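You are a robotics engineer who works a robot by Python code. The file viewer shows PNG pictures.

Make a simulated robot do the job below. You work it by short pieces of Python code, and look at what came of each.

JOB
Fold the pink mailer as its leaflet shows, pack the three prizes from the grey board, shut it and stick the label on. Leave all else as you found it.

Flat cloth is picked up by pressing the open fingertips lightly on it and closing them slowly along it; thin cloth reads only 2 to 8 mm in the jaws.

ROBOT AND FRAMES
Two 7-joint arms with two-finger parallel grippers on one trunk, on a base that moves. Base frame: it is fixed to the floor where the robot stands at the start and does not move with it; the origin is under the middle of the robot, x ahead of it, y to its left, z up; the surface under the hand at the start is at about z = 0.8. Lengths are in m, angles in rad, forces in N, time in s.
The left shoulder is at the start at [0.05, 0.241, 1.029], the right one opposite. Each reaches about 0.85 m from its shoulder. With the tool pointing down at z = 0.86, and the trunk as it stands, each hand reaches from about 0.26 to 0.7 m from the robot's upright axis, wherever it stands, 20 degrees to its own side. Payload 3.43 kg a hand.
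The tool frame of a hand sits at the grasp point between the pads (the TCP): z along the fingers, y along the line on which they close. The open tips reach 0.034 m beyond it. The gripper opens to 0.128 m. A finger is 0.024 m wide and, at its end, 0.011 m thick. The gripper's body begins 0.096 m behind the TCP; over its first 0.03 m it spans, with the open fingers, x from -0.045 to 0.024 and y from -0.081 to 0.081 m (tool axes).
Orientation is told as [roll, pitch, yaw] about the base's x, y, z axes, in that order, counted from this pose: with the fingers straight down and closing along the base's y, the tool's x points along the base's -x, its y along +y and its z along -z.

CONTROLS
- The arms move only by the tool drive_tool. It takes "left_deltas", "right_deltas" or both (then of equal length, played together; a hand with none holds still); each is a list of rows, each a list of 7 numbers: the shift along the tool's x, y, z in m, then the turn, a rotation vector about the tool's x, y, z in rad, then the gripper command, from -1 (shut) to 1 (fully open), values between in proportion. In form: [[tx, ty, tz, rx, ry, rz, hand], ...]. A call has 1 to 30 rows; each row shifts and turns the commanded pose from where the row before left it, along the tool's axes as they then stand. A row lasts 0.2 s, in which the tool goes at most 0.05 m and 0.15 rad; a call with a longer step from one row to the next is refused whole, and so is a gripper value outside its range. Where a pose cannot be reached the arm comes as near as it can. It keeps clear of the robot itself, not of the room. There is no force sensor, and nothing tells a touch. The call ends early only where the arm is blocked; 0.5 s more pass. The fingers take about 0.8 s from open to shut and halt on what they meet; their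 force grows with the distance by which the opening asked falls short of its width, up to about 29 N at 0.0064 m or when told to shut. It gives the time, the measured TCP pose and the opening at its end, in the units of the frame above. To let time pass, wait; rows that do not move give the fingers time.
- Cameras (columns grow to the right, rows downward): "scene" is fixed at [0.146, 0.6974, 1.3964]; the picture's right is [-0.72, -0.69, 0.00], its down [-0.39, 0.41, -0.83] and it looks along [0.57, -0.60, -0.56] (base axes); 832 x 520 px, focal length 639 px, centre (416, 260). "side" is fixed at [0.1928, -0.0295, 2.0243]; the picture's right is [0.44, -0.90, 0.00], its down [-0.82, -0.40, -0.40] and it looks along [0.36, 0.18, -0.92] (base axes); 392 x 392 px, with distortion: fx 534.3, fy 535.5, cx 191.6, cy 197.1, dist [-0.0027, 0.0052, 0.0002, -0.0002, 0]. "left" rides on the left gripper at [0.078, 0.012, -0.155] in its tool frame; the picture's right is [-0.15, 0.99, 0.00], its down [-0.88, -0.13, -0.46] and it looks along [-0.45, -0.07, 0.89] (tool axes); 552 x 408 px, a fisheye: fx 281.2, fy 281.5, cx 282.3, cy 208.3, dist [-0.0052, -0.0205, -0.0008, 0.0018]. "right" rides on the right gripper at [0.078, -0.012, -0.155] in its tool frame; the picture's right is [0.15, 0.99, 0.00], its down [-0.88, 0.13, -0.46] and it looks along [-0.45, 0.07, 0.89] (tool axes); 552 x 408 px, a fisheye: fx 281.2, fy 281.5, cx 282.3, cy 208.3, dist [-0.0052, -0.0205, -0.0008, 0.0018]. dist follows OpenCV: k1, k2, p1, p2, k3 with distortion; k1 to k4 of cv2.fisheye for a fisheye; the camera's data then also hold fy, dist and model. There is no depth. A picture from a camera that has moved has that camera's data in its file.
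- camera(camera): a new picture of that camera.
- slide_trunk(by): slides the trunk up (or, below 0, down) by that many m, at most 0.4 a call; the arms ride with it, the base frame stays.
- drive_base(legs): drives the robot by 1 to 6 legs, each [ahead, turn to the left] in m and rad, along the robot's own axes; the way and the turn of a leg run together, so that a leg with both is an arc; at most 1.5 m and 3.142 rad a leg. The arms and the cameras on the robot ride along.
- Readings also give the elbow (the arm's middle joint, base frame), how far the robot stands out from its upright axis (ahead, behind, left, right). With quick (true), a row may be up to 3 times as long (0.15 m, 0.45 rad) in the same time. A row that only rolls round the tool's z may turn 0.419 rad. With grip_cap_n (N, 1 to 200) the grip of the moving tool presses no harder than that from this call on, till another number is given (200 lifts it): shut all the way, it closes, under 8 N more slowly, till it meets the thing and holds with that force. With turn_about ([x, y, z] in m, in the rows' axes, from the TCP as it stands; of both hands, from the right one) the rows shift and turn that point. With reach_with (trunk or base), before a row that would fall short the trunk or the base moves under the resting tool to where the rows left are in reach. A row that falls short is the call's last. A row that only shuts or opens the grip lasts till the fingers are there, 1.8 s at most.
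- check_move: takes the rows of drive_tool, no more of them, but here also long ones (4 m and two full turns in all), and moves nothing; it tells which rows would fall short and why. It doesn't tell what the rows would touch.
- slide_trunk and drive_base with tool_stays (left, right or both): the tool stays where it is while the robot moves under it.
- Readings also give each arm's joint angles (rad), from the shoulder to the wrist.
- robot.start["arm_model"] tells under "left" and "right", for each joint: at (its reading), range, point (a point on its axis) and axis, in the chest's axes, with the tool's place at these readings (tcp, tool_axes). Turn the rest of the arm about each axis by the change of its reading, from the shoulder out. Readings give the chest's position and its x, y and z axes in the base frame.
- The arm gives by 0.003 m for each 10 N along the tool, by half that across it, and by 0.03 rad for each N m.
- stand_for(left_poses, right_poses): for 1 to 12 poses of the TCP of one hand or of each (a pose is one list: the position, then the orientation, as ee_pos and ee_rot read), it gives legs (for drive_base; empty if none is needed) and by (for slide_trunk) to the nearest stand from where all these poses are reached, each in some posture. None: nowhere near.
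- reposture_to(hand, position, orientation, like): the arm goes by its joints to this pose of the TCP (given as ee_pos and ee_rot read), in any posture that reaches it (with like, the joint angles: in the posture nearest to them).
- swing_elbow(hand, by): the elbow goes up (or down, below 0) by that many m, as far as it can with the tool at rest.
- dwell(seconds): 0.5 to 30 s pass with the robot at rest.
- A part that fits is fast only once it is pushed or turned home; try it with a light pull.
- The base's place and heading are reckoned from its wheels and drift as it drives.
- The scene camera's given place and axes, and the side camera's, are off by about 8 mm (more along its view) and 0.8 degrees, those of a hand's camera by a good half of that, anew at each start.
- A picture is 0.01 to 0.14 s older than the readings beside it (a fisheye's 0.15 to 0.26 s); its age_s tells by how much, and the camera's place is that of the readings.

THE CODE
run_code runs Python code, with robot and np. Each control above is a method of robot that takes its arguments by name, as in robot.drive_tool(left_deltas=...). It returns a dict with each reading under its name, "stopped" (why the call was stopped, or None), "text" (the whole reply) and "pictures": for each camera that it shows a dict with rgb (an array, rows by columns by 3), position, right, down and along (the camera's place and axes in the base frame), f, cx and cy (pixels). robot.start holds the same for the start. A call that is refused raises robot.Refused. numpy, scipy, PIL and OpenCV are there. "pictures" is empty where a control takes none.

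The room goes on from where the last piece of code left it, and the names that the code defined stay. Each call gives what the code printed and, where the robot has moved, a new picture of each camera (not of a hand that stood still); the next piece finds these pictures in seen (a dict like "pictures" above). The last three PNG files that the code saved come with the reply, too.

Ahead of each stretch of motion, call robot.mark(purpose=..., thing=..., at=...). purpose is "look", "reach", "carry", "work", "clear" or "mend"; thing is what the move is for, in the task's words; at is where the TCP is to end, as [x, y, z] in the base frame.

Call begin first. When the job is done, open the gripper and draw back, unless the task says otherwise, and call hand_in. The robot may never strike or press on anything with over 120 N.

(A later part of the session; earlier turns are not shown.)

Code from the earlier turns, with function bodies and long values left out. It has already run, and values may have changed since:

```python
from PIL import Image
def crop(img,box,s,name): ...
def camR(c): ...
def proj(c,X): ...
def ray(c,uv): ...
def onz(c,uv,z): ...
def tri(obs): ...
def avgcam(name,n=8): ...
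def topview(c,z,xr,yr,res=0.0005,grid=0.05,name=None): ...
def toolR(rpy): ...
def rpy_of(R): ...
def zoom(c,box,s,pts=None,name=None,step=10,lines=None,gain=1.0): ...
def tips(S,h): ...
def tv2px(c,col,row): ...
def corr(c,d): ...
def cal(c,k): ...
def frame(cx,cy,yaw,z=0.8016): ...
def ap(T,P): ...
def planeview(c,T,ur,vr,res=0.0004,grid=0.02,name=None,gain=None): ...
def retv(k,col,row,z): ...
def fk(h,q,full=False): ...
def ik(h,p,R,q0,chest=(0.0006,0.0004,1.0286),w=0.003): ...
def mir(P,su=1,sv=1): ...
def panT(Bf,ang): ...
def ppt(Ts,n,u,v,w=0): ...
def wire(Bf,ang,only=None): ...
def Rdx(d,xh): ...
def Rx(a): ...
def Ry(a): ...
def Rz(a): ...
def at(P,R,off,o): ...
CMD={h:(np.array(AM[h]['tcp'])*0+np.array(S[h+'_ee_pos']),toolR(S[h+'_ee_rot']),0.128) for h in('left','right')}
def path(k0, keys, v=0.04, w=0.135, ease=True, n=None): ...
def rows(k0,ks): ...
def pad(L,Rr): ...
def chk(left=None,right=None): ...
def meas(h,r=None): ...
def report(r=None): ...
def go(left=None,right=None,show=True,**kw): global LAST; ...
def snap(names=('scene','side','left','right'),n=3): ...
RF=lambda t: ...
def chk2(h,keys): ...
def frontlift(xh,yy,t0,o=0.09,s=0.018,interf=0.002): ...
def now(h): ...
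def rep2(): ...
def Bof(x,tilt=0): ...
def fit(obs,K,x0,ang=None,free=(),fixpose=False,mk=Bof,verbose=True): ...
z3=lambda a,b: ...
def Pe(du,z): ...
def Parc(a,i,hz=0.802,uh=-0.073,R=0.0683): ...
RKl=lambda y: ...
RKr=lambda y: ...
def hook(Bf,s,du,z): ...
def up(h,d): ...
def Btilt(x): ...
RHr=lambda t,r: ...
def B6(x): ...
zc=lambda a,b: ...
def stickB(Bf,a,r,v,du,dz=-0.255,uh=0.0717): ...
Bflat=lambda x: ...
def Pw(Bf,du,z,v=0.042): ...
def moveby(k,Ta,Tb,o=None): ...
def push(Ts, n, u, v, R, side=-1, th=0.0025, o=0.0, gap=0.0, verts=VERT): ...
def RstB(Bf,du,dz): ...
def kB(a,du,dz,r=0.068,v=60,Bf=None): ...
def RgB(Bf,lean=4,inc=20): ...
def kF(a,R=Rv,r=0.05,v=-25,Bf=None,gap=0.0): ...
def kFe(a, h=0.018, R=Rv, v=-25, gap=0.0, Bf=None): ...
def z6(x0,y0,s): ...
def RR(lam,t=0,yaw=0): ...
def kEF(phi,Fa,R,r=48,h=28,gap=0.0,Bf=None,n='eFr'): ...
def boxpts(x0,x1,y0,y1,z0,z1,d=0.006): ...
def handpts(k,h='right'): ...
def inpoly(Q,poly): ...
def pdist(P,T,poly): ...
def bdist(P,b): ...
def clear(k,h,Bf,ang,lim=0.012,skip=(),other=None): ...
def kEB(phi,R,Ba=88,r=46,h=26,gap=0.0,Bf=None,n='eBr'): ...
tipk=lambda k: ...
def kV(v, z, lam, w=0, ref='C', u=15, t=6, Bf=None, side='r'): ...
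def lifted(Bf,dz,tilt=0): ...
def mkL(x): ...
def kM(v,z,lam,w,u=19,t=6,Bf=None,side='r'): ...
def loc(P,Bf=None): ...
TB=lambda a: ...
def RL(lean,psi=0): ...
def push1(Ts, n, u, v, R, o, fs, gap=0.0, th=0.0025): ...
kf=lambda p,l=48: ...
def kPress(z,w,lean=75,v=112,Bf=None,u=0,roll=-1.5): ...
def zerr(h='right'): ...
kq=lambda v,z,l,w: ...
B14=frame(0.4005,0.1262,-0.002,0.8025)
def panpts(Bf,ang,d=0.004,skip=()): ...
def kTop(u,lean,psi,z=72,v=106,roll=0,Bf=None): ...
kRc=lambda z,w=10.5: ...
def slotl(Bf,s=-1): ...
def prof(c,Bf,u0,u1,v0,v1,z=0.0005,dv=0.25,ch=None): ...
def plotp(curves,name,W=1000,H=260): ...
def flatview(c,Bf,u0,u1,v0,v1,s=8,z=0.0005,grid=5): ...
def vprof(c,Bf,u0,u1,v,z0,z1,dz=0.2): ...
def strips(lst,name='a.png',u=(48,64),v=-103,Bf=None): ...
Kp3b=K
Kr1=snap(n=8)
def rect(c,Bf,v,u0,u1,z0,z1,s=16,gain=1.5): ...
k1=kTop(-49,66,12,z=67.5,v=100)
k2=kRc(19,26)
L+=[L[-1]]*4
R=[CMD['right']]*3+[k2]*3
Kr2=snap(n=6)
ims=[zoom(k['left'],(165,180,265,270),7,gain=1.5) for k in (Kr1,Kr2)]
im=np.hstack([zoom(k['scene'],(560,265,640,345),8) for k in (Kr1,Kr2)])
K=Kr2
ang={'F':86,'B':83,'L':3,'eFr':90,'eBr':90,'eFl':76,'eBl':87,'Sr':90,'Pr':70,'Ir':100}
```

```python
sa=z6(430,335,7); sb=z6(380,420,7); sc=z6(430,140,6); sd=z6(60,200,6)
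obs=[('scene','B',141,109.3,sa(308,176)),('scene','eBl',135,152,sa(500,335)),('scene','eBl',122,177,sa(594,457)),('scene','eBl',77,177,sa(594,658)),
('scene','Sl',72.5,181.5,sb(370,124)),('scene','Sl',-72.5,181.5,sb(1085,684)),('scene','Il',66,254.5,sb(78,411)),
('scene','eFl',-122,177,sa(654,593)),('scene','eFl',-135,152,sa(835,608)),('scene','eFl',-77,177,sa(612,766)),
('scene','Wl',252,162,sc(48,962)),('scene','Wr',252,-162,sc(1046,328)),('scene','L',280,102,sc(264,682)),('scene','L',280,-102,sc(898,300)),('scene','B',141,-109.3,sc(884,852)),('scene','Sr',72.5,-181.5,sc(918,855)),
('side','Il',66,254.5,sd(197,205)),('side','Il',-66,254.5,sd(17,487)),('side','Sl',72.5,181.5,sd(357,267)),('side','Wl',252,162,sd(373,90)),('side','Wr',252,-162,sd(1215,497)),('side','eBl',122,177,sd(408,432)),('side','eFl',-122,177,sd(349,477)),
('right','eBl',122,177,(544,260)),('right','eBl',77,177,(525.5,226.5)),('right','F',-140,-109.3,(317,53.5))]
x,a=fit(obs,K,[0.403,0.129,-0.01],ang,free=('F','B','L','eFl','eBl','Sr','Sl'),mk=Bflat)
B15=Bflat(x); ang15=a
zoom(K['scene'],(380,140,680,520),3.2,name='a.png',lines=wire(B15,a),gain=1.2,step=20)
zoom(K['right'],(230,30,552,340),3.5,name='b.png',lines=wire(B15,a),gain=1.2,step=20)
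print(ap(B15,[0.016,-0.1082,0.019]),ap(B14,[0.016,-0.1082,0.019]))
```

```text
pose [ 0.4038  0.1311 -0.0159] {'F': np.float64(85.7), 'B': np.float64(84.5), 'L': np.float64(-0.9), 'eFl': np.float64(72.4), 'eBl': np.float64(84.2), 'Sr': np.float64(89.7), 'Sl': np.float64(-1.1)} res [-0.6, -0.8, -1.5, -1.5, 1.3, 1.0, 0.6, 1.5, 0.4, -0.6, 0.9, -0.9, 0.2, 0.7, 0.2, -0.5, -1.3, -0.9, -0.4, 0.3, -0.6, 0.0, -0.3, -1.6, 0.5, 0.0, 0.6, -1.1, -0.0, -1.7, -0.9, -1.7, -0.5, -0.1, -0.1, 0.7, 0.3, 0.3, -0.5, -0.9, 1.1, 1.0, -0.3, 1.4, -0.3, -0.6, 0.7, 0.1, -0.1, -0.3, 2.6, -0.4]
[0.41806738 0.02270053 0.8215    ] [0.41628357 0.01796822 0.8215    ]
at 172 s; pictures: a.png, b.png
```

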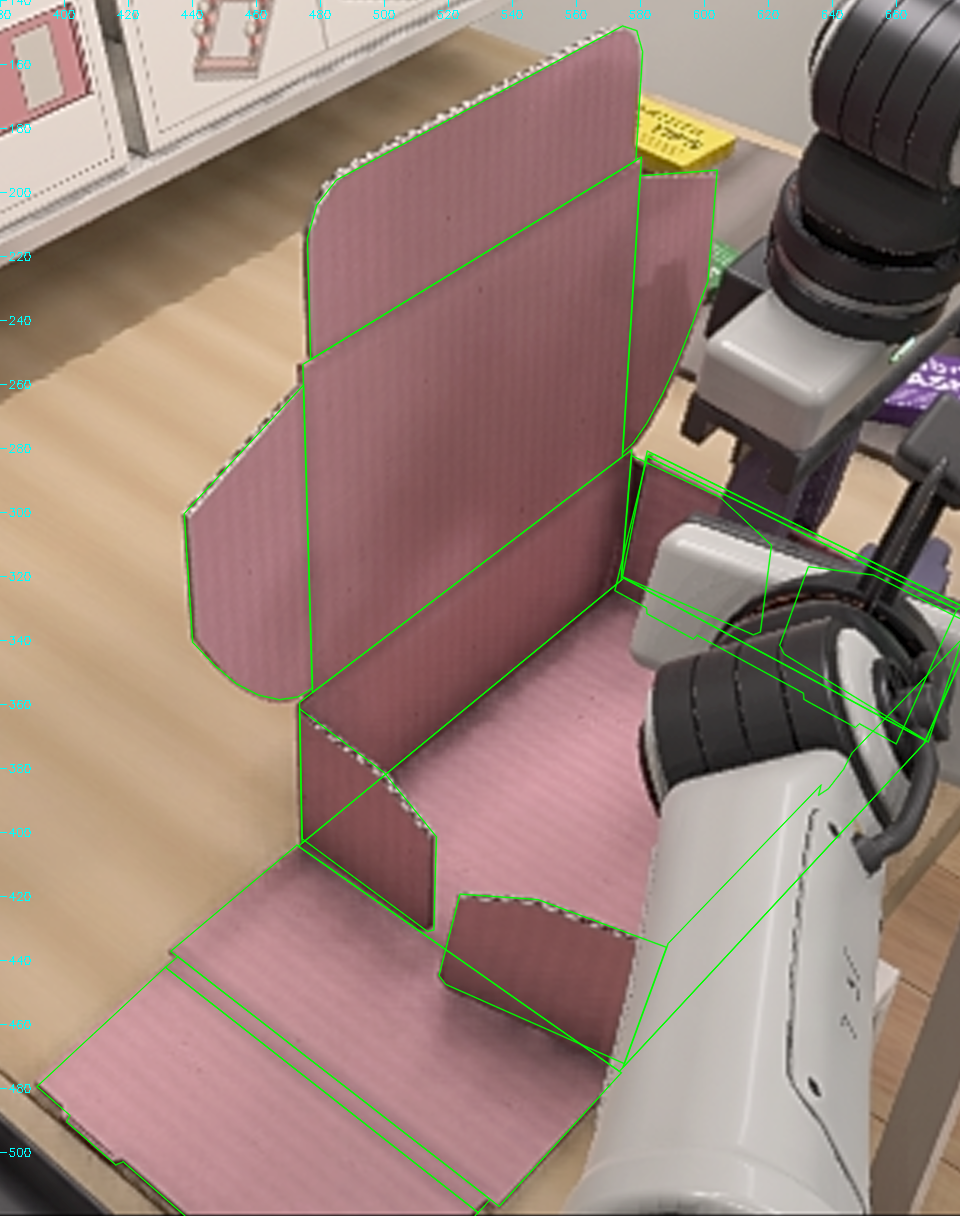

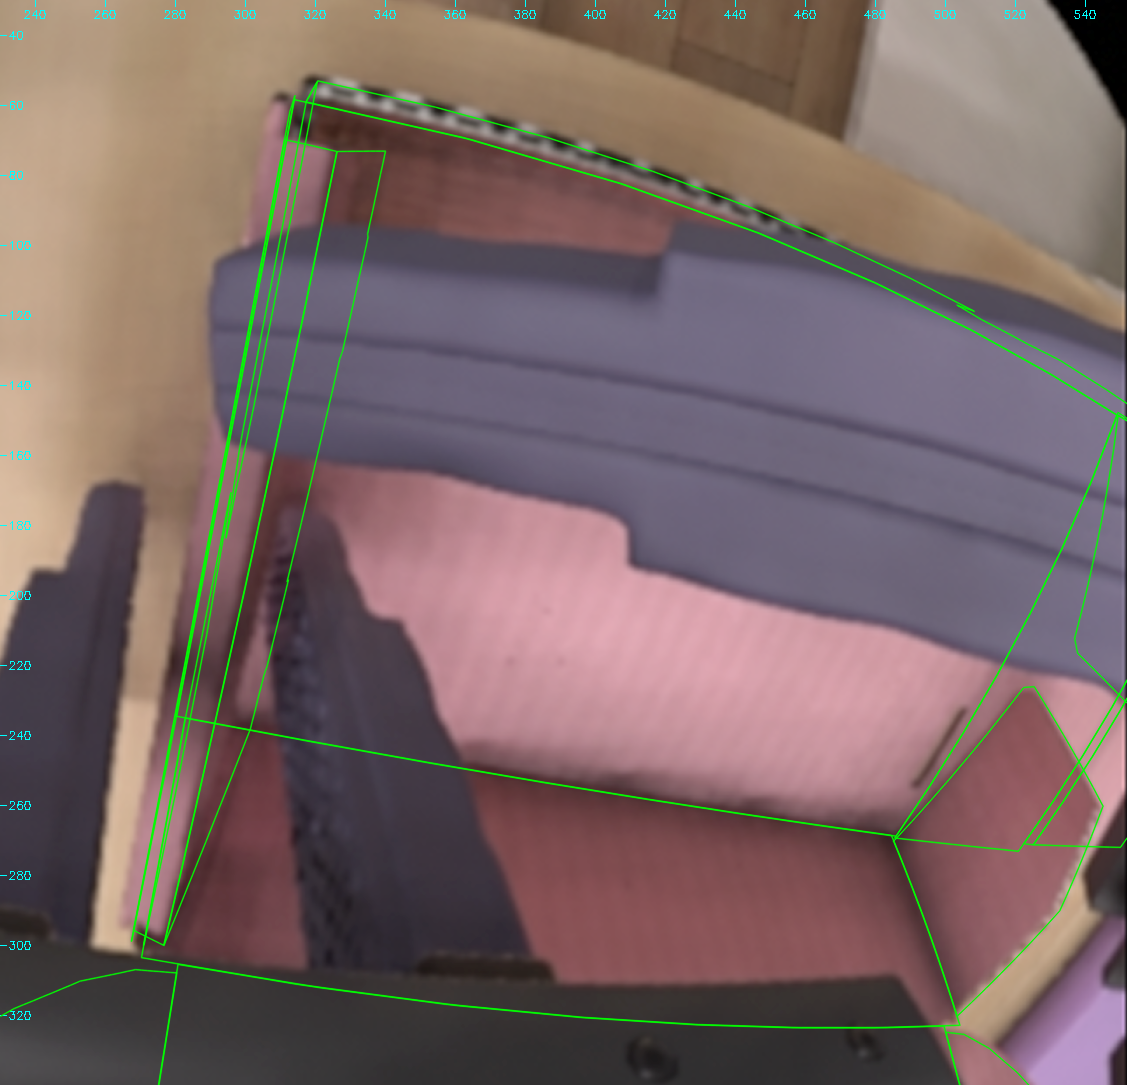

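```python
def earpts(Bf,ang,n,side=1):
    Ts=panT(Bf,ang); s=1 if 'B' in n else -1
    P=np.array([(138,109.3),(135,152),(122,177)],float); Q=np.vstack([np.linspace(P[0],P[1],60),np.linspace(P[1],P[2],60)])
    return ap(Ts[n],np.c_[s*Q[:,0],side*Q[:,1],np.zeros(len(Q))]/1000)
def gapx(k,P):
    q=(P-k[0])@k[1]*1000; w=k[2]*1000
    m=(abs(q[:,1])>w/2)&(abs(q[:,1])<w/2+np.where(q[:,2]>-6,10,18))&(q[:,2]<32)
    if not m.any(): return None
    i=np.argmax(np.where(m,q[:,0],-1e9)); return round(-12-q[i,0],1),q[i].round(0).tolist()
for F,Bv in ((85.7,84.5),(80,80),(88,88),(91,91)):
    a=dict(ang15,F=F,B=Bv)
    for z,w,roll in ((70,30,0),(66,24,-4),(60,16,-4),(55,10,-4),(55,10,-6)):
        k=kPress(z,w,Bf=B15,roll=roll,v=118)
        print(F,Bv,z,w,roll,gapx(k,earpts(B15,a,'eFl')),gapx(k,earpts(B15,a,'eBl')))
print(clear(kPress(55,10,Bf=B15,roll=-4,v=118),'left',B15,ang15,other=CMD['right']))
```

```text
85.7 84.5 70 30 0 (np.float64(10.4), [-22.0, 25.0, 9.0]) (np.float64(6.1), [-18.0, -25.0, 19.0])
85.7 84.5 66 24 -4 (np.float64(6.8), [-19.0, 22.0, 7.0]) (np.float64(4.8), [-17.0, -22.0, 19.0])
85.7 84.5 60 16 -4 (np.float64(3.2), [-15.0, 18.0, 5.0]) (np.float64(0.6), [-13.0, -18.0, 17.0])
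85.7 84.5 55 10 -4 (np.float64(0.1), [-12.0, 15.0, 3.0]) (np.float64(-3.2), [-9.0, -15.0, 16.0])
85.7 84.5 55 10 -6 (np.float64(-0.4), [-12.0, 15.0, 3.0]) (np.float64(-2.5), [-9.0, -15.0, 16.0])
80 80 70 30 0 (np.float64(8.8), [-21.0, 25.0, 7.0]) (np.float64(4.4), [-16.0, -25.0, 18.0])
80 80 66 24 -4 (np.float64(4.7), [-17.0, 22.0, 5.0]) (np.float64(3.0), [-15.0, -22.0, 18.0])
80 80 60 16 -4 (np.float64(0.8), [-13.0, 18.0, 2.0]) (np.float64(-1.7), [-10.0, -18.0, 16.0])
80 80 55 10 -4 None (np.float64(-5.7), [-6.0, -15.0, 14.0])
80 80 55 10 -6 None (np.float64(-5.1), [-7.0, -15.0, 15.0])
88 88 70 30 0 (np.float64(11.1), [-23.0, 25.0, 10.0]) (np.float64(7.3), [-19.0, -25.0, 20.0])
88 88 66 24 -4 (np.float64(7.7), [-20.0, 22.0, 8.0]) (np.float64(6.0), [-18.0, -22.0, 19.0])
88 88 60 16 -4 (np.float64(4.2), [-16.0, 18.0, 6.0]) (np.float64(2.0), [-14.0, -18.0, 18.0])
88 88 55 10 -4 (np.float64(1.2), [-13.0, 15.0, 4.0]) (np.float64(-1.4), [-11.0, -15.0, 16.0])
88 88 55 10 -6 (np.float64(0.4), [-12.0, 15.0, 4.0]) (np.float64(-0.9), [-11.0, -15.0, 17.0])
91 91 70 30 0 (np.float64(11.5), [-24.0, 25.0, 11.0]) (np.float64(7.9), [-20.0, -25.0, 20.0])
91 91 66 24 -4 (np.float64(8.5), [-21.0, 22.0, 9.0]) (np.float64(6.9), [-19.0, -22.0, 20.0])
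91 91 60 16 -4 (np.float64(5.3), [-17.0, 18.0, 7.0]) (np.float64(3.2), [-15.0, -18.0, 18.0])
91 91 55 10 -4 (np.float64(2.4), [-14.0, 15.0, 5.0]) (np.float64(-0.0), [-12.0, -15.0, 17.0])
91 91 55 10 -6 (np.float64(1.9), [-14.0, 15.0, 5.0]) (np.float64(0.4), [-12.0, -15.0, 17.0])
f+/eFl:1 f-/eBl:0 body/basket:11
at 172 s; pictures: none, as the robot has not moved
```

```python
kP=lambda z,w,roll=-7: kPress(z,w,lean=73,Bf=B15,roll=roll,v=118)
for F,Bv in ((85.7,84.5),(91,91)):
    a=dict(ang15,F=F,B=Bv)
    for z,w,roll in ((72,50,-3),(66,42,-4),(57,18,-7),(55,14,-7)):
        k=kP(z,w,roll); print(F,Bv,z,w,roll,gapx(k,earpts(B15,a,'eFl')),gapx(k,earpts(B15,a,'eBl')))
k0=CMD['left']
keys=[kTop(-48,66,11,z=84,v=96), kPress(92,30,lean=69,Bf=B15,v=-10,u=-28,roll=0), kPress(86,50,lean=72,Bf=B15,v=90,u=-4,roll=-2), kP(73,50,-3)]
L1=path(k0,keys,v=0.04)
L2=path(L1[-1],[kP(66,42,-4),kP(57,18,-7)],n=5,ease=False)
L2=[(p,R,L2[min(i+1,4)][2]) for i,(p,R,o) in enumerate(L2)]+[L2[-1]]
for k in L1+L2: print(loc(k[0],B15),round(k[2]*1000),clear(k,'left',B15,ang15,other=CMD['right']))
chk(L1+L2,None)
```

```text
85.7 84.5 72 50 -3 (np.float64(5.7), [-18.0, 35.0, 11.0]) (np.float64(5.3), [-17.0, -35.0, 20.0])
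85.7 84.5 66 42 -4 (np.float64(1.6), [-14.0, 31.0, 8.0]) (np.float64(1.6), [-14.0, -31.0, 19.0])
85.7 84.5 57 18 -7 (np.float64(-1.0), [-11.0, 19.0, 4.0]) (np.float64(-1.7), [-10.0, -19.0, 16.0])
85.7 84.5 55 14 -7 (np.float64(-1.8), [-10.0, 17.0, 3.0]) (np.float64(-3.0), [-9.0, -17.0, 16.0])
91 91 72 50 -3 (np.float64(7.8), [-20.0, 34.0, 13.0]) (np.float64(8.7), [-21.0, -35.0, 22.0])
91 91 66 42 -4 (np.float64(2.3), [-14.0, 31.0, 11.0]) (np.float64(3.7), [-16.0, -31.0, 20.0])
91 91 57 18 -7 (np.float64(0.9), [-13.0, 19.0, 6.0]) (np.float64(0.7), [-13.0, -19.0, 18.0])
91 91 55 14 -7 (np.float64(0.2), [-12.0, 17.0, 5.0]) (np.float64(-0.3), [-12.0, -17.0, 17.0])
[-54.3 -73.4 108.8] 0 f-/other body:12
[-41.1 -39.3 108.6] 15 f-/other f+:8 f-/other body:8
[-27.    2.4 108.2] 31 
[-16.9  40.2 107. ] 41 
[ -8.4  78.1 104.2] 49 
[ -2.4 114.1  96.5] 50 
[ -0.8 127.9  88.5] 50 f+/eFl:6 f-/eBl:6
[ -1.  127.9  82.6] 37 f+/eFl:3 f-/eBl:3 body/basket:12
[ -1.2 127.9  78.9] 31 f+/eFl:2 f-/eBl:1 body/basket:11
[ -1.5 127.9  75.7] 24 f+/eFl:0 f-/eBl:0 body/basket:11
[ -1.7 127.9  73.4] 18 f+/eFl:1 f-/eBl:0 body/basket:10
[ -1.9 127.9  72.5] 18 f+/eFl:1 f-/eBl:0 body/basket:10
[ -1.9 127.9  72.5] 18 f+/eFl:1 f-/eBl:0 body/basket:10
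13 rows: every row is in reach
at 172 s; pictures: scene, side
```

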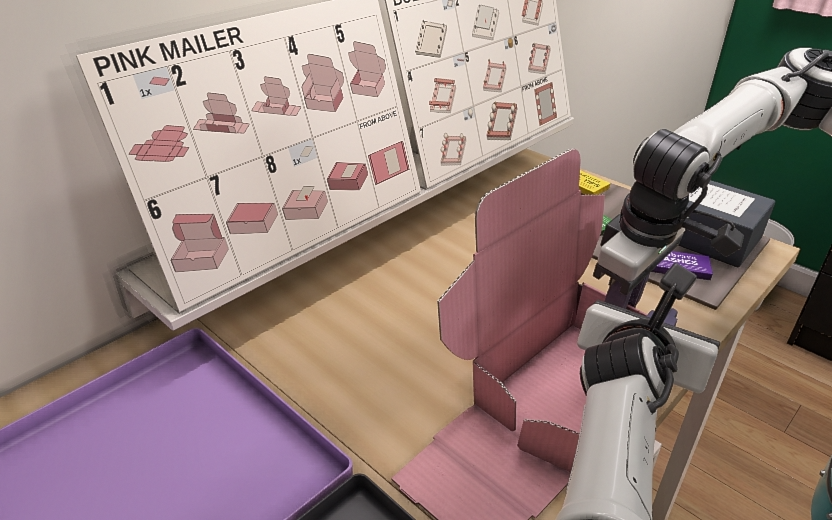

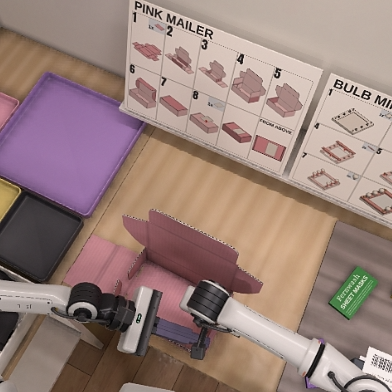

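```python
keys=[kTop(-49,66,12,z=80,v=94), kPress(88,4,lean=68,Bf=B15,v=-20,u=-44,roll=0), kPress(86,48,lean=72,Bf=B15,v=85,u=-8,roll=-2), kP(73,50,-3)]
L1=path(k0,keys,v=0.04)
for k in L1: print(loc(k[0],B15),round(k[2]*1000),clear(k,'left',B15,ang15,other=CMD['right']))
robot.mark(purpose='mend',thing='front and back walls of the pink mailer',at=list(L2[-1][0]))
go(L1+L2,None)
Ke=snap(n=4)
a=dict(ang15,F=90,B=90)
zoom(Ke['scene'],(420,140,680,500),3.4,name='a.png',lines=wire(B15,a,only=['B','F','L','T','base','eBl','eFl','Wl','Wr']),gain=1.2,step=20)
zoom(Ke['right'],(230,30,552,340),3.5,name='b.png',lines=wire(B15,a,only=['B','F']),gain=1.2,step=20)
```

```text
[-56.4 -68.3 104.8] 0 f-/other body:15
[-49.  -31.6 104.6] 2 f-/other body:15
[-39.    6.  104.2] 8 
[-26.2  42.6 103.6] 27 
[-13.2  78.8 102.5] 44 
[ -3.8 114.1  95.6] 50 
[ -0.8 127.9  88.5] 50 f+/eFl:6 f-/eBl:6
>> ["left joints allow a turn about the tool's z of: [1.047, -4.887]"]
left pos [0.405  0.2596 0.8767] err mm [1.1 0.6 1.7] rot err deg [-0.29 -0.33 -0.13] open 0.0178 q [ 1.36  1.42 -1.61  1.69 -0.29  1.23 -1.86]
right pos [0.4139 0.0221 0.8535] err mm [ 1.2  1.2 -1.7] rot err deg [ 0.19 -0.07  0.02] open 0.0261 q [ 1.82  0.11 -1.66  1.64 -1.44  1.57 -1.62]
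t 174.9 stopped None chest [-0.0004, 0.0001, 1.0305] base [-0.0007, -0.0022, -0.001]
at 175 s; pictures: scene, left, side, a.png, b.png
```

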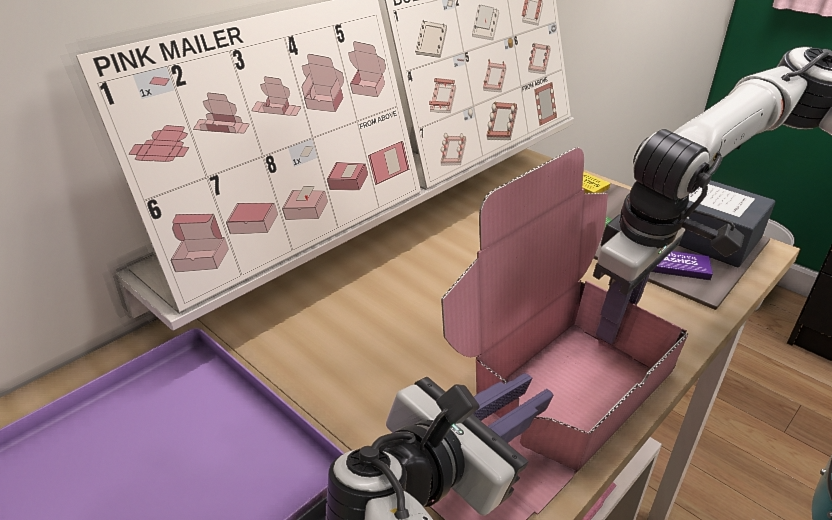

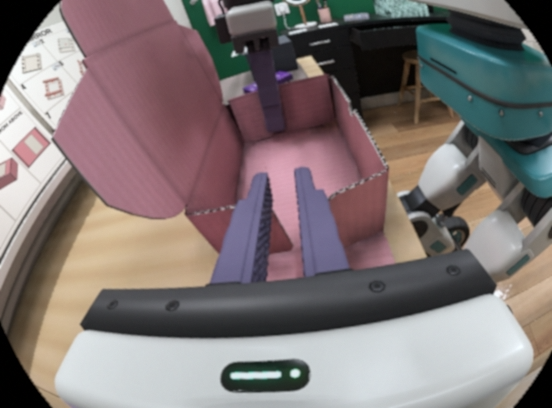

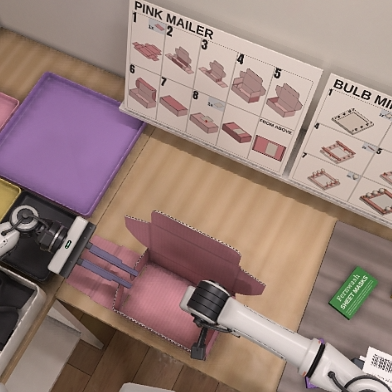

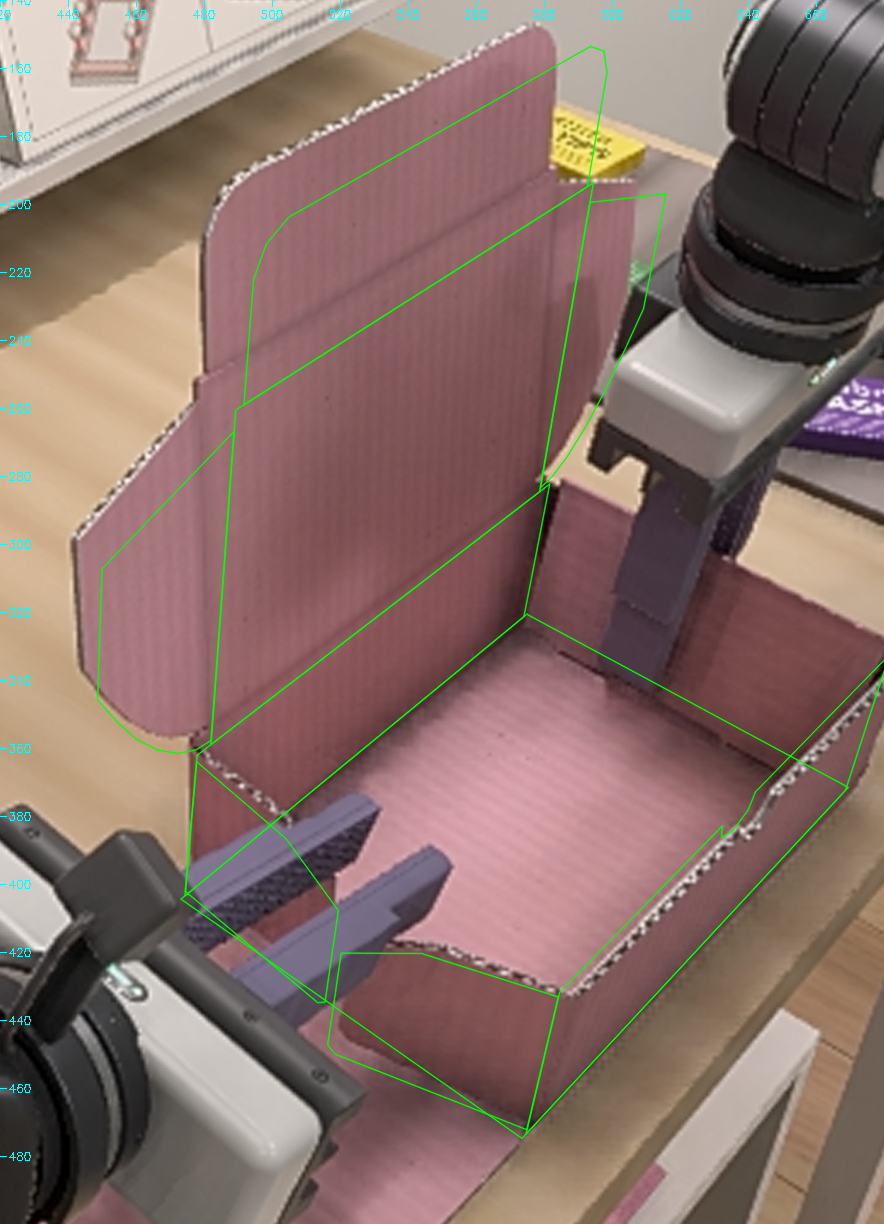

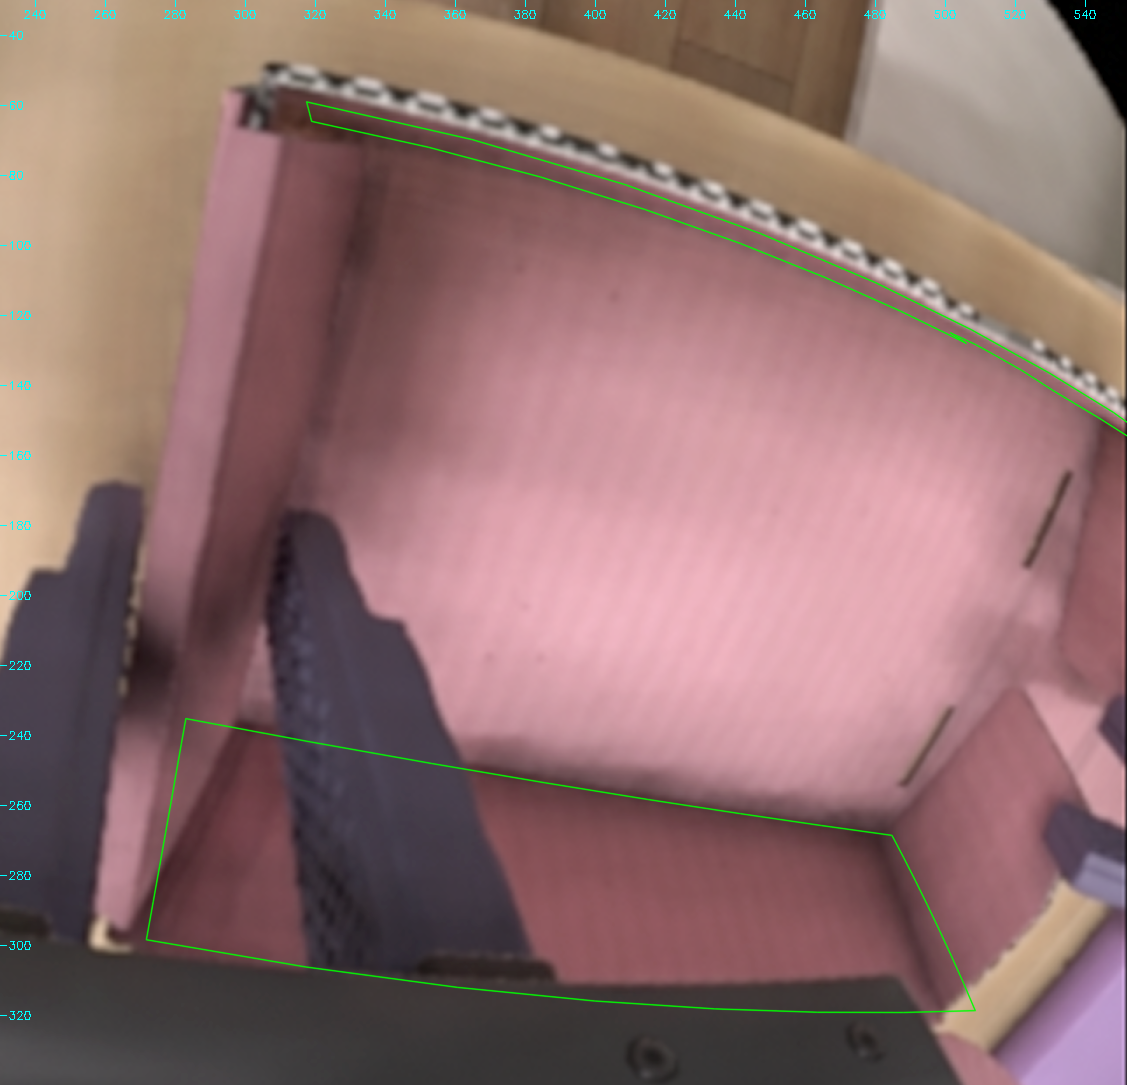

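```python
def fbox(k):
    out=[]; w=k[2]/2
    for s in (1,-1):
        for x in (-0.012,0.012):
            out.append(k[0]+np.array([[x,s*w,-0.006],[x,s*w,0.034],[x,s*(w+0.011),0.034],[x,s*(w+0.011),-0.006],[x,s*w,-0.006]])@k[1].T)
    return out
m=meas('left')
zoom(Ke['scene'],(465,350,595,480),9,name='a.png',lines=fbox(m),gain=1.2)
zoom(Ke['scene'],(465,350,595,480),9,name='b.png',gain=1.2)
zoom(Ke['left'],(170,60,400,290),5,name='c.png',gain=1.3)
```

```text
at 175 s; pictures: a.png, b.png, c.png
```

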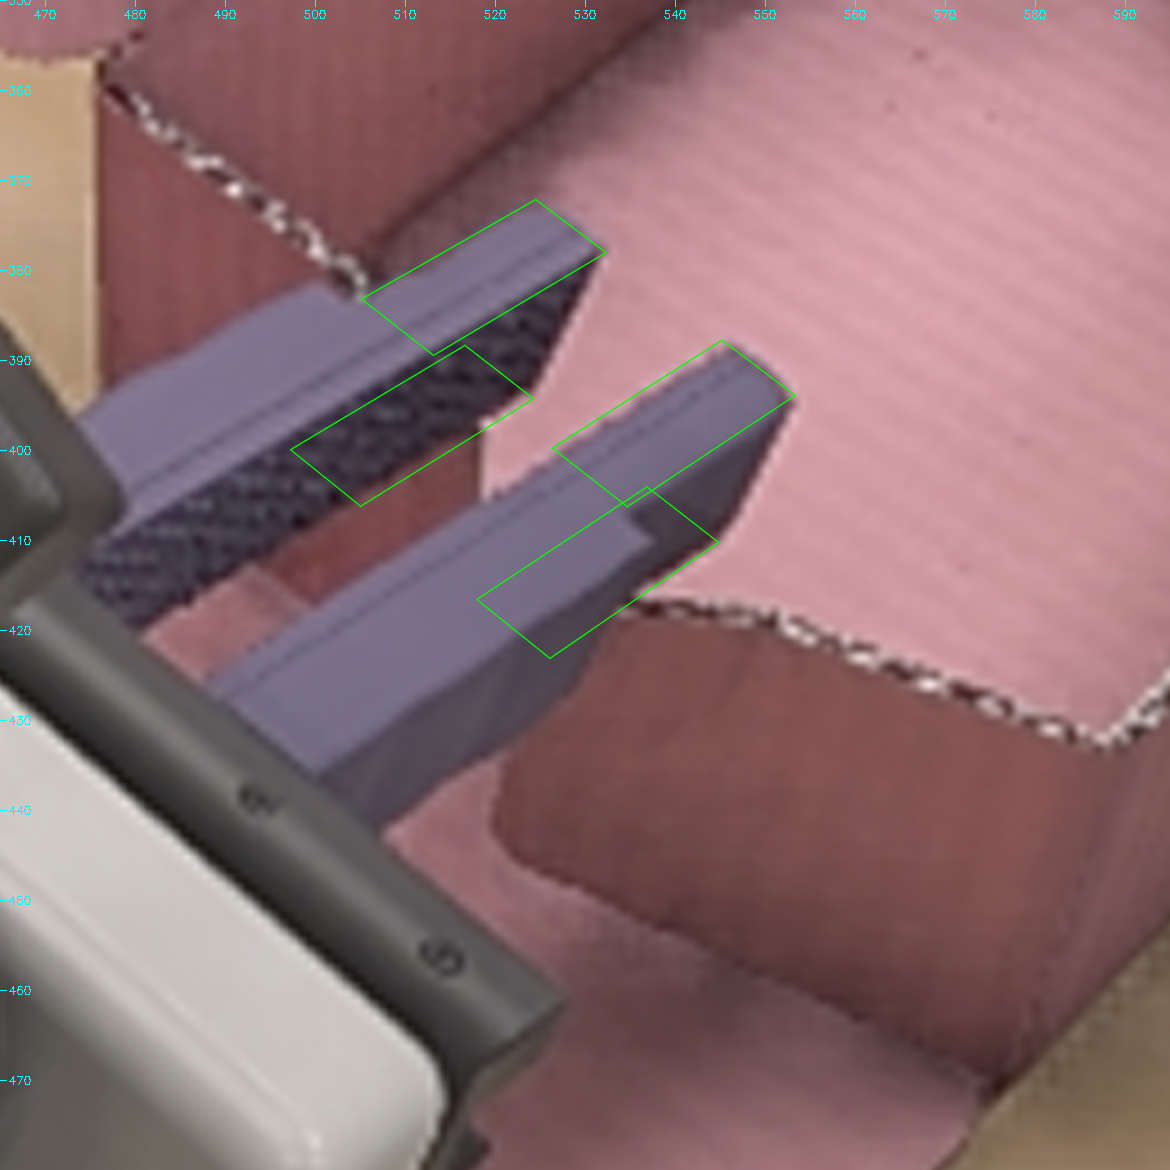

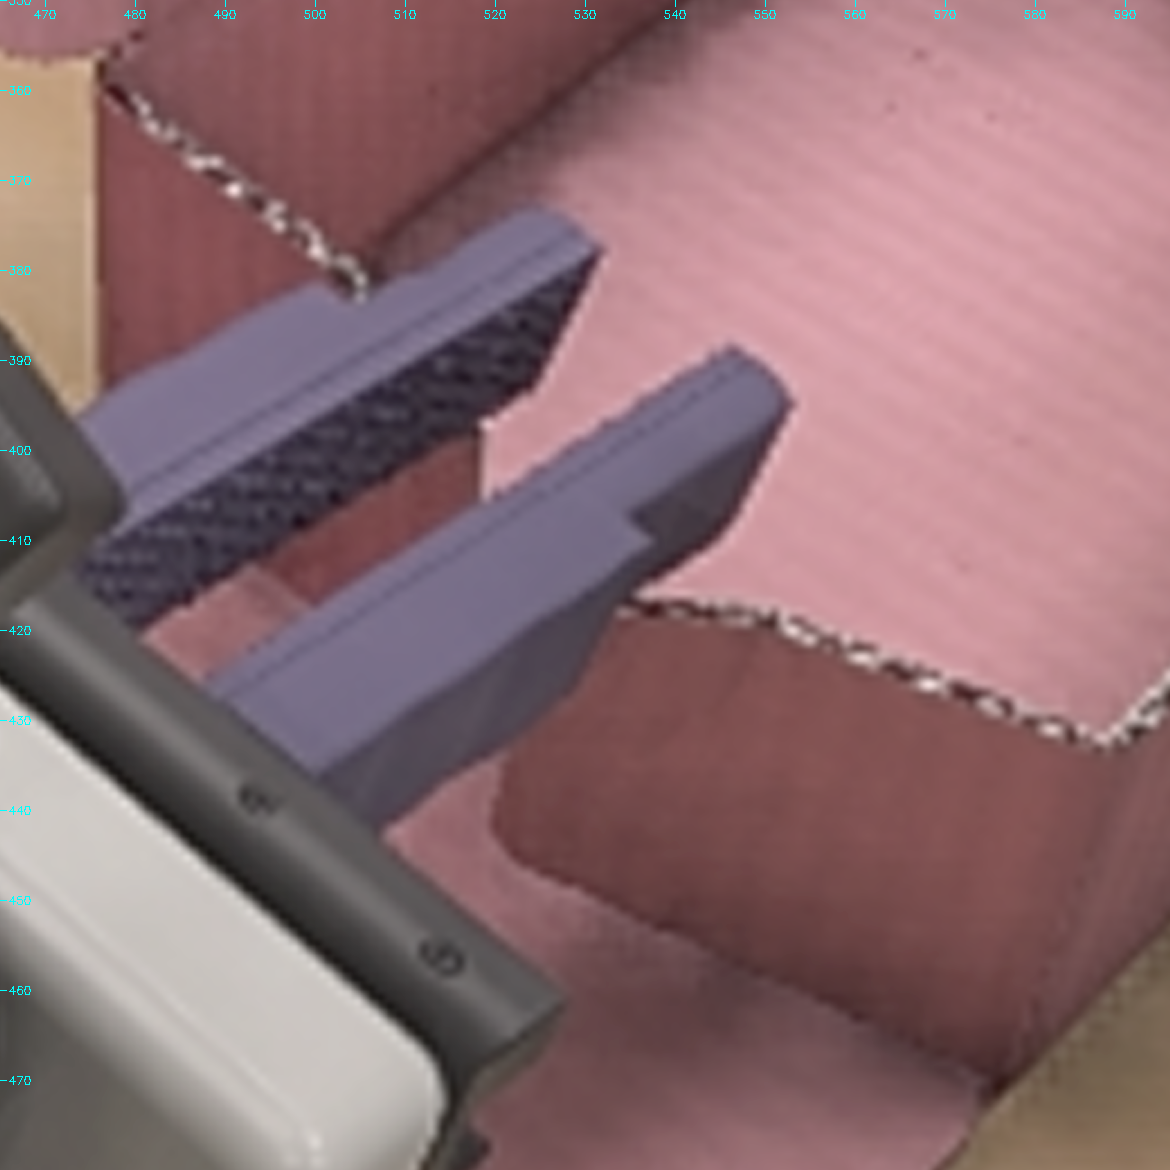

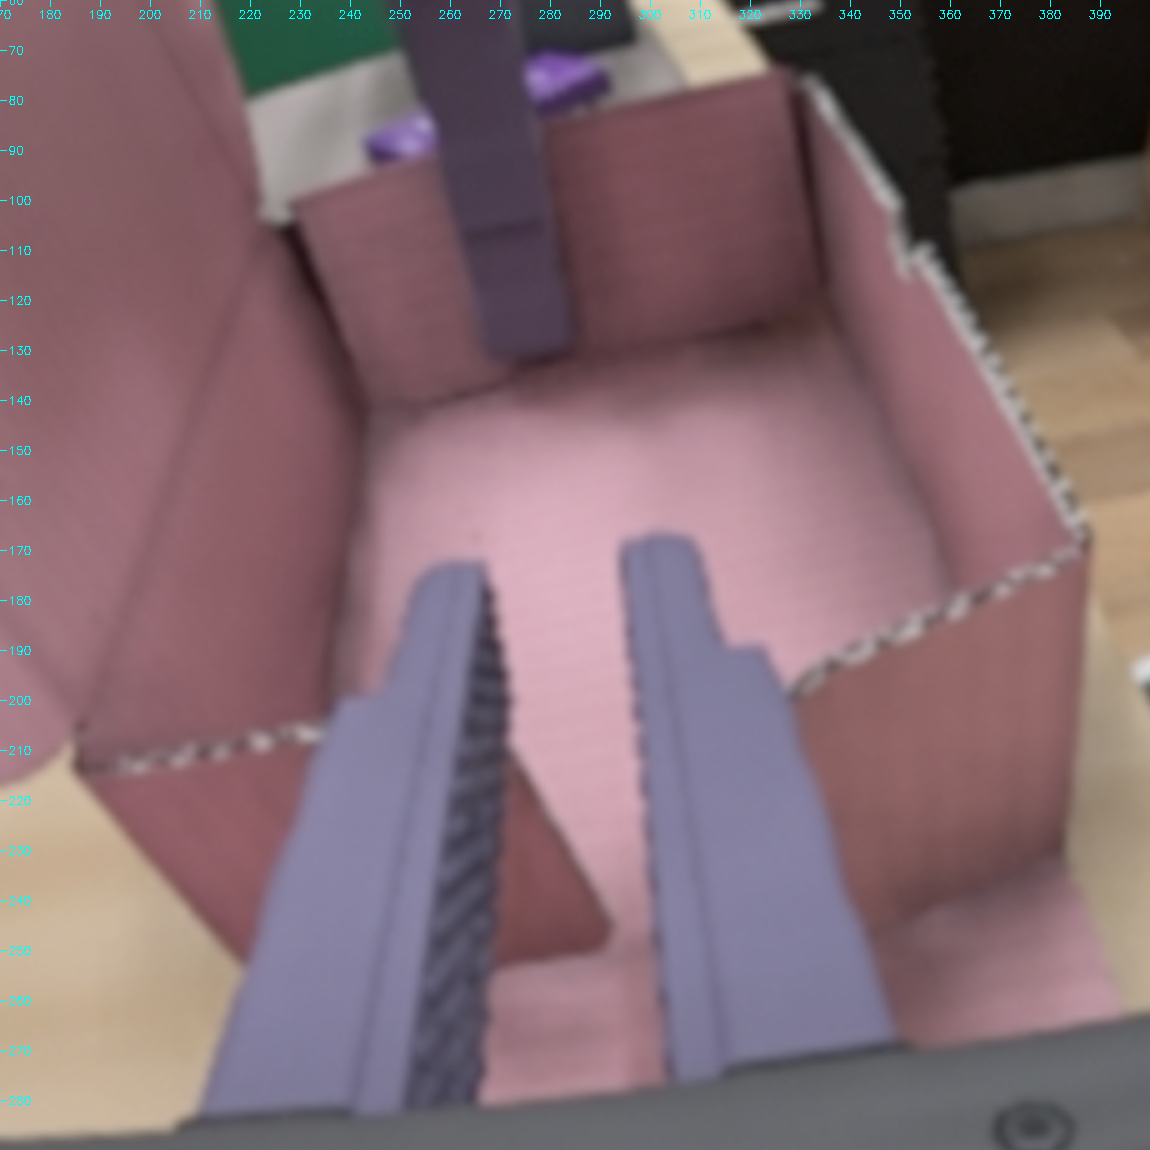

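```python
L=path(CMD['left'],[kP(51.5,7,-7)],n=3,ease=False)
L=[(p,R,o) for (p,R,_),o in zip(L,(0.0125,0.007,0.007))]; L+=[L[-1]]
robot.mark(purpose='mend',thing='front and back walls of the pink mailer',at=list(L[-1][0]))
go(L,None)
Ke2=snap(n=4)
a=dict(ang15,F=90,B=90); Bt=frame(0.4038,0.1275,-0.0159,0.8025)
zoom(Ke2['scene'],(420,140,700,500),3.4,name='a.png',lines=wire(Bt,a,only=['B','F','L','T','base','eBl','eFl','Wl','Wr']),gain=1.2,step=20)
zoom(Ke2['right'],(230,30,552,340),3.5,name='b.png',lines=wire(Bt,a,only=['B','F']),gain=1.2,step=20)
```

```text
>> ["left joints allow a turn about the tool's z of: [1.047, -4.887]"]
left pos [0.4042 0.2594 0.8721] err mm [0.3 0.4 2.6] rot err deg [-0.26 -0.27 -0.12] open 0.0072 q [ 1.35  1.42 -1.61  1.68 -0.29  1.23 -1.87]
right pos [0.4139 0.022  0.8536] err mm [ 1.2  1.1 -1.6] rot err deg [ 0.19 -0.07  0.02] open 0.0261 q [ 1.82  0.11 -1.66  1.64 -1.44  1.57 -1.62]
t 175.8 stopped None chest [-0.0005, 0.0, 1.0305] base [-0.0007, -0.0022, -0.001]
at 176 s; pictures: scene, left, side, a.png, b.png
```

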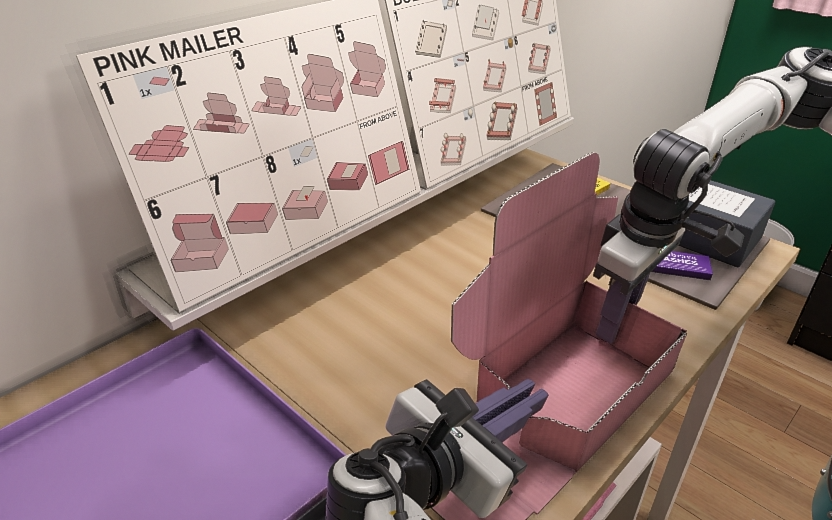

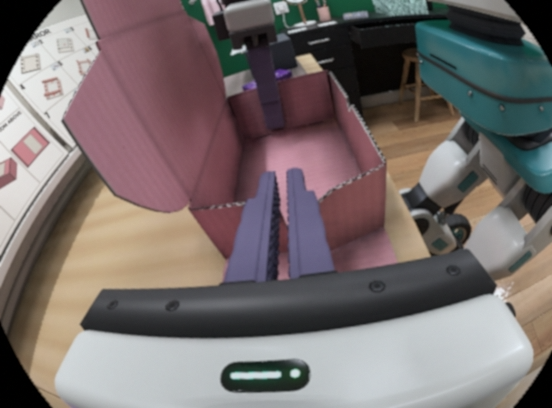

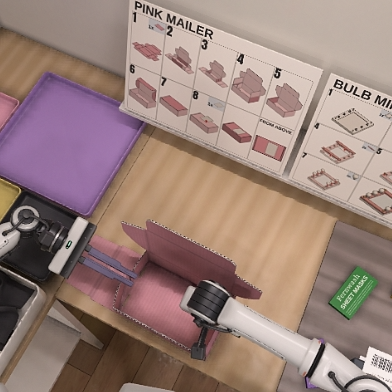

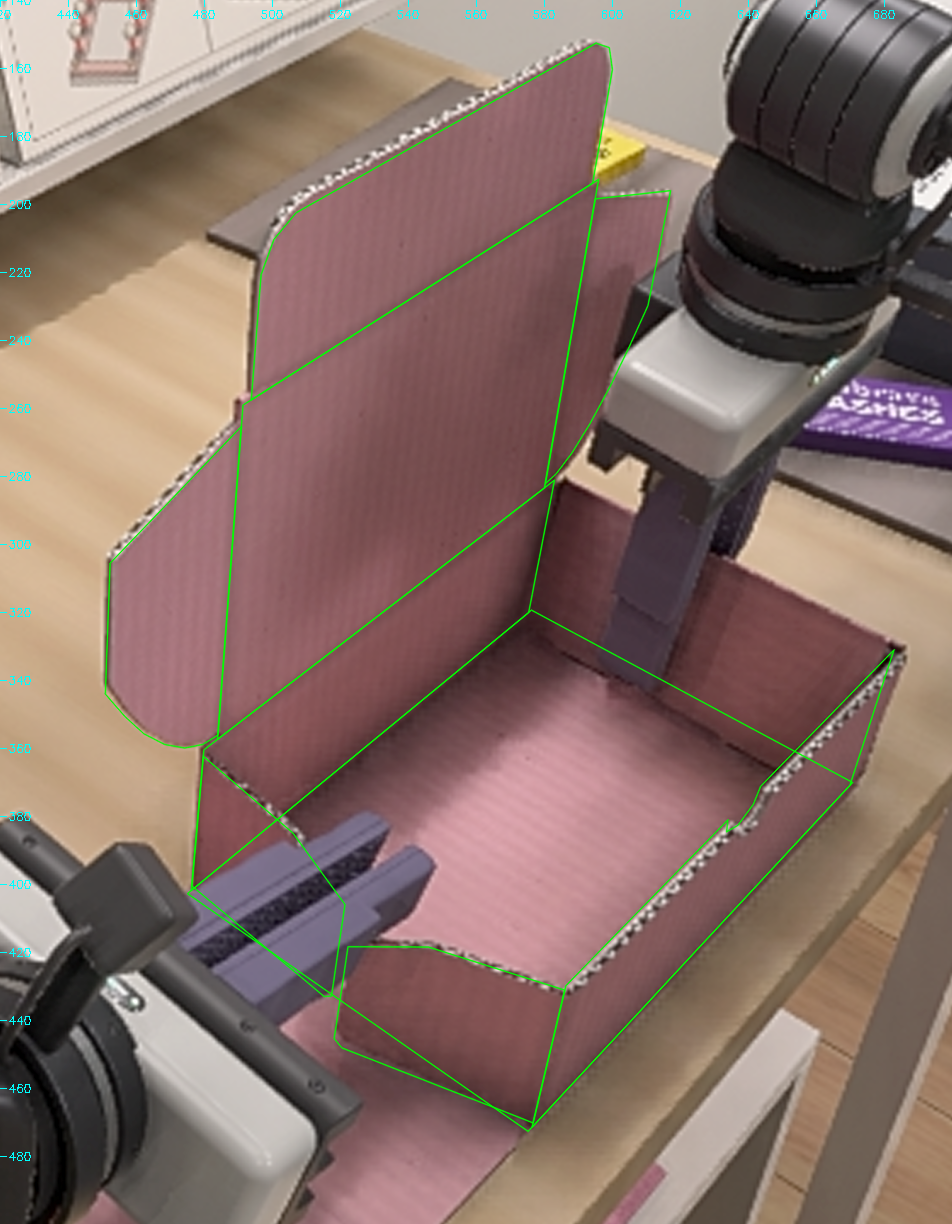

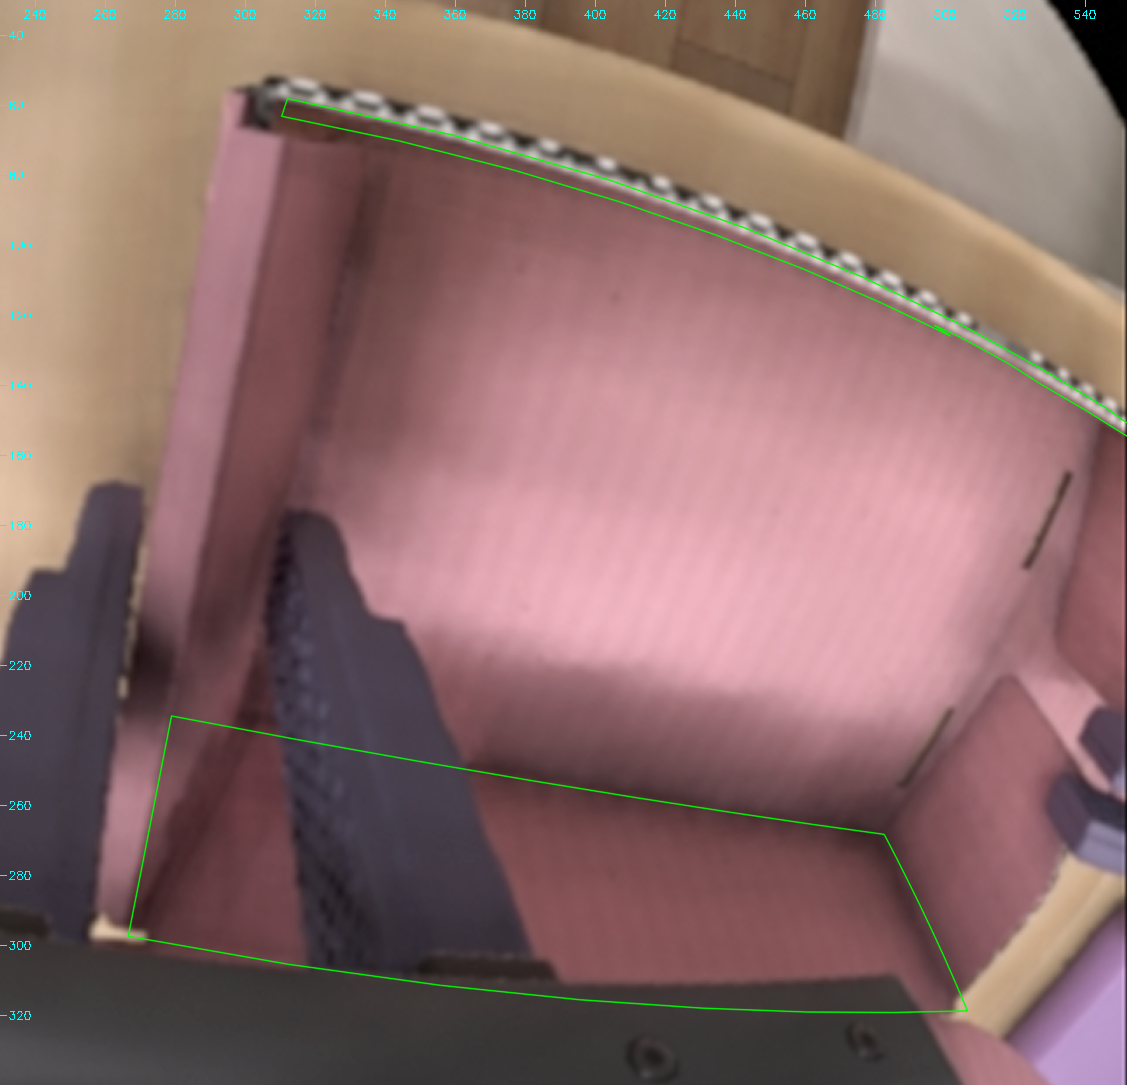

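```python
R=[kRc(19,18),kRc(19,12),kRc(18,11.3),kRc(15,11.3),kRc(13,11.3),kRc(13,11.3)]
robot.mark(purpose='work',thing='right inner wall of the pink mailer',at=list(R[-1][0]))
go(None,R)
Kc=snap(n=6)
strips([('press',Kp3b),('eased',Kr1),('free',Ke2),('clamp',Kc)],'a.png')
ims=[zoom(k['scene'],(560,265,700,385),5.5,gain=1.3) for k in (Ke2,Kc)]
Image.fromarray(np.hstack(ims)).save('b.png')
ims=[zoom(k['left'],(215,55,350,155),5.5,gain=1.4) for k in (Ke2,Kc)]
Image.fromarray(np.hstack(ims)).save('c.png')
```

```text
>> ["right joints allow a turn about the tool's z of: [4.712, -1.396]"]
left pos [0.4043 0.2594 0.8721] err mm [0.4 0.4 2.6] rot err deg [-0.17 -0.35 -0.24] open 0.0066 q [ 1.35  1.41 -1.61  1.68 -0.29  1.23 -1.87]
right pos [0.4136 0.022  0.8541] err mm [0.9 1.1 4.9] rot err deg [ 0.75 -0.3  -0.03] open 0.0118 q [ 1.82  0.12 -1.66  1.65 -1.44  1.57 -1.62]
t 178.0 stopped None chest [-0.0005, -0.0011, 1.0305] base [-0.0007, -0.0022, -0.001]
at 178 s; pictures: scene, right, side, a.png, b.png, c.png
```

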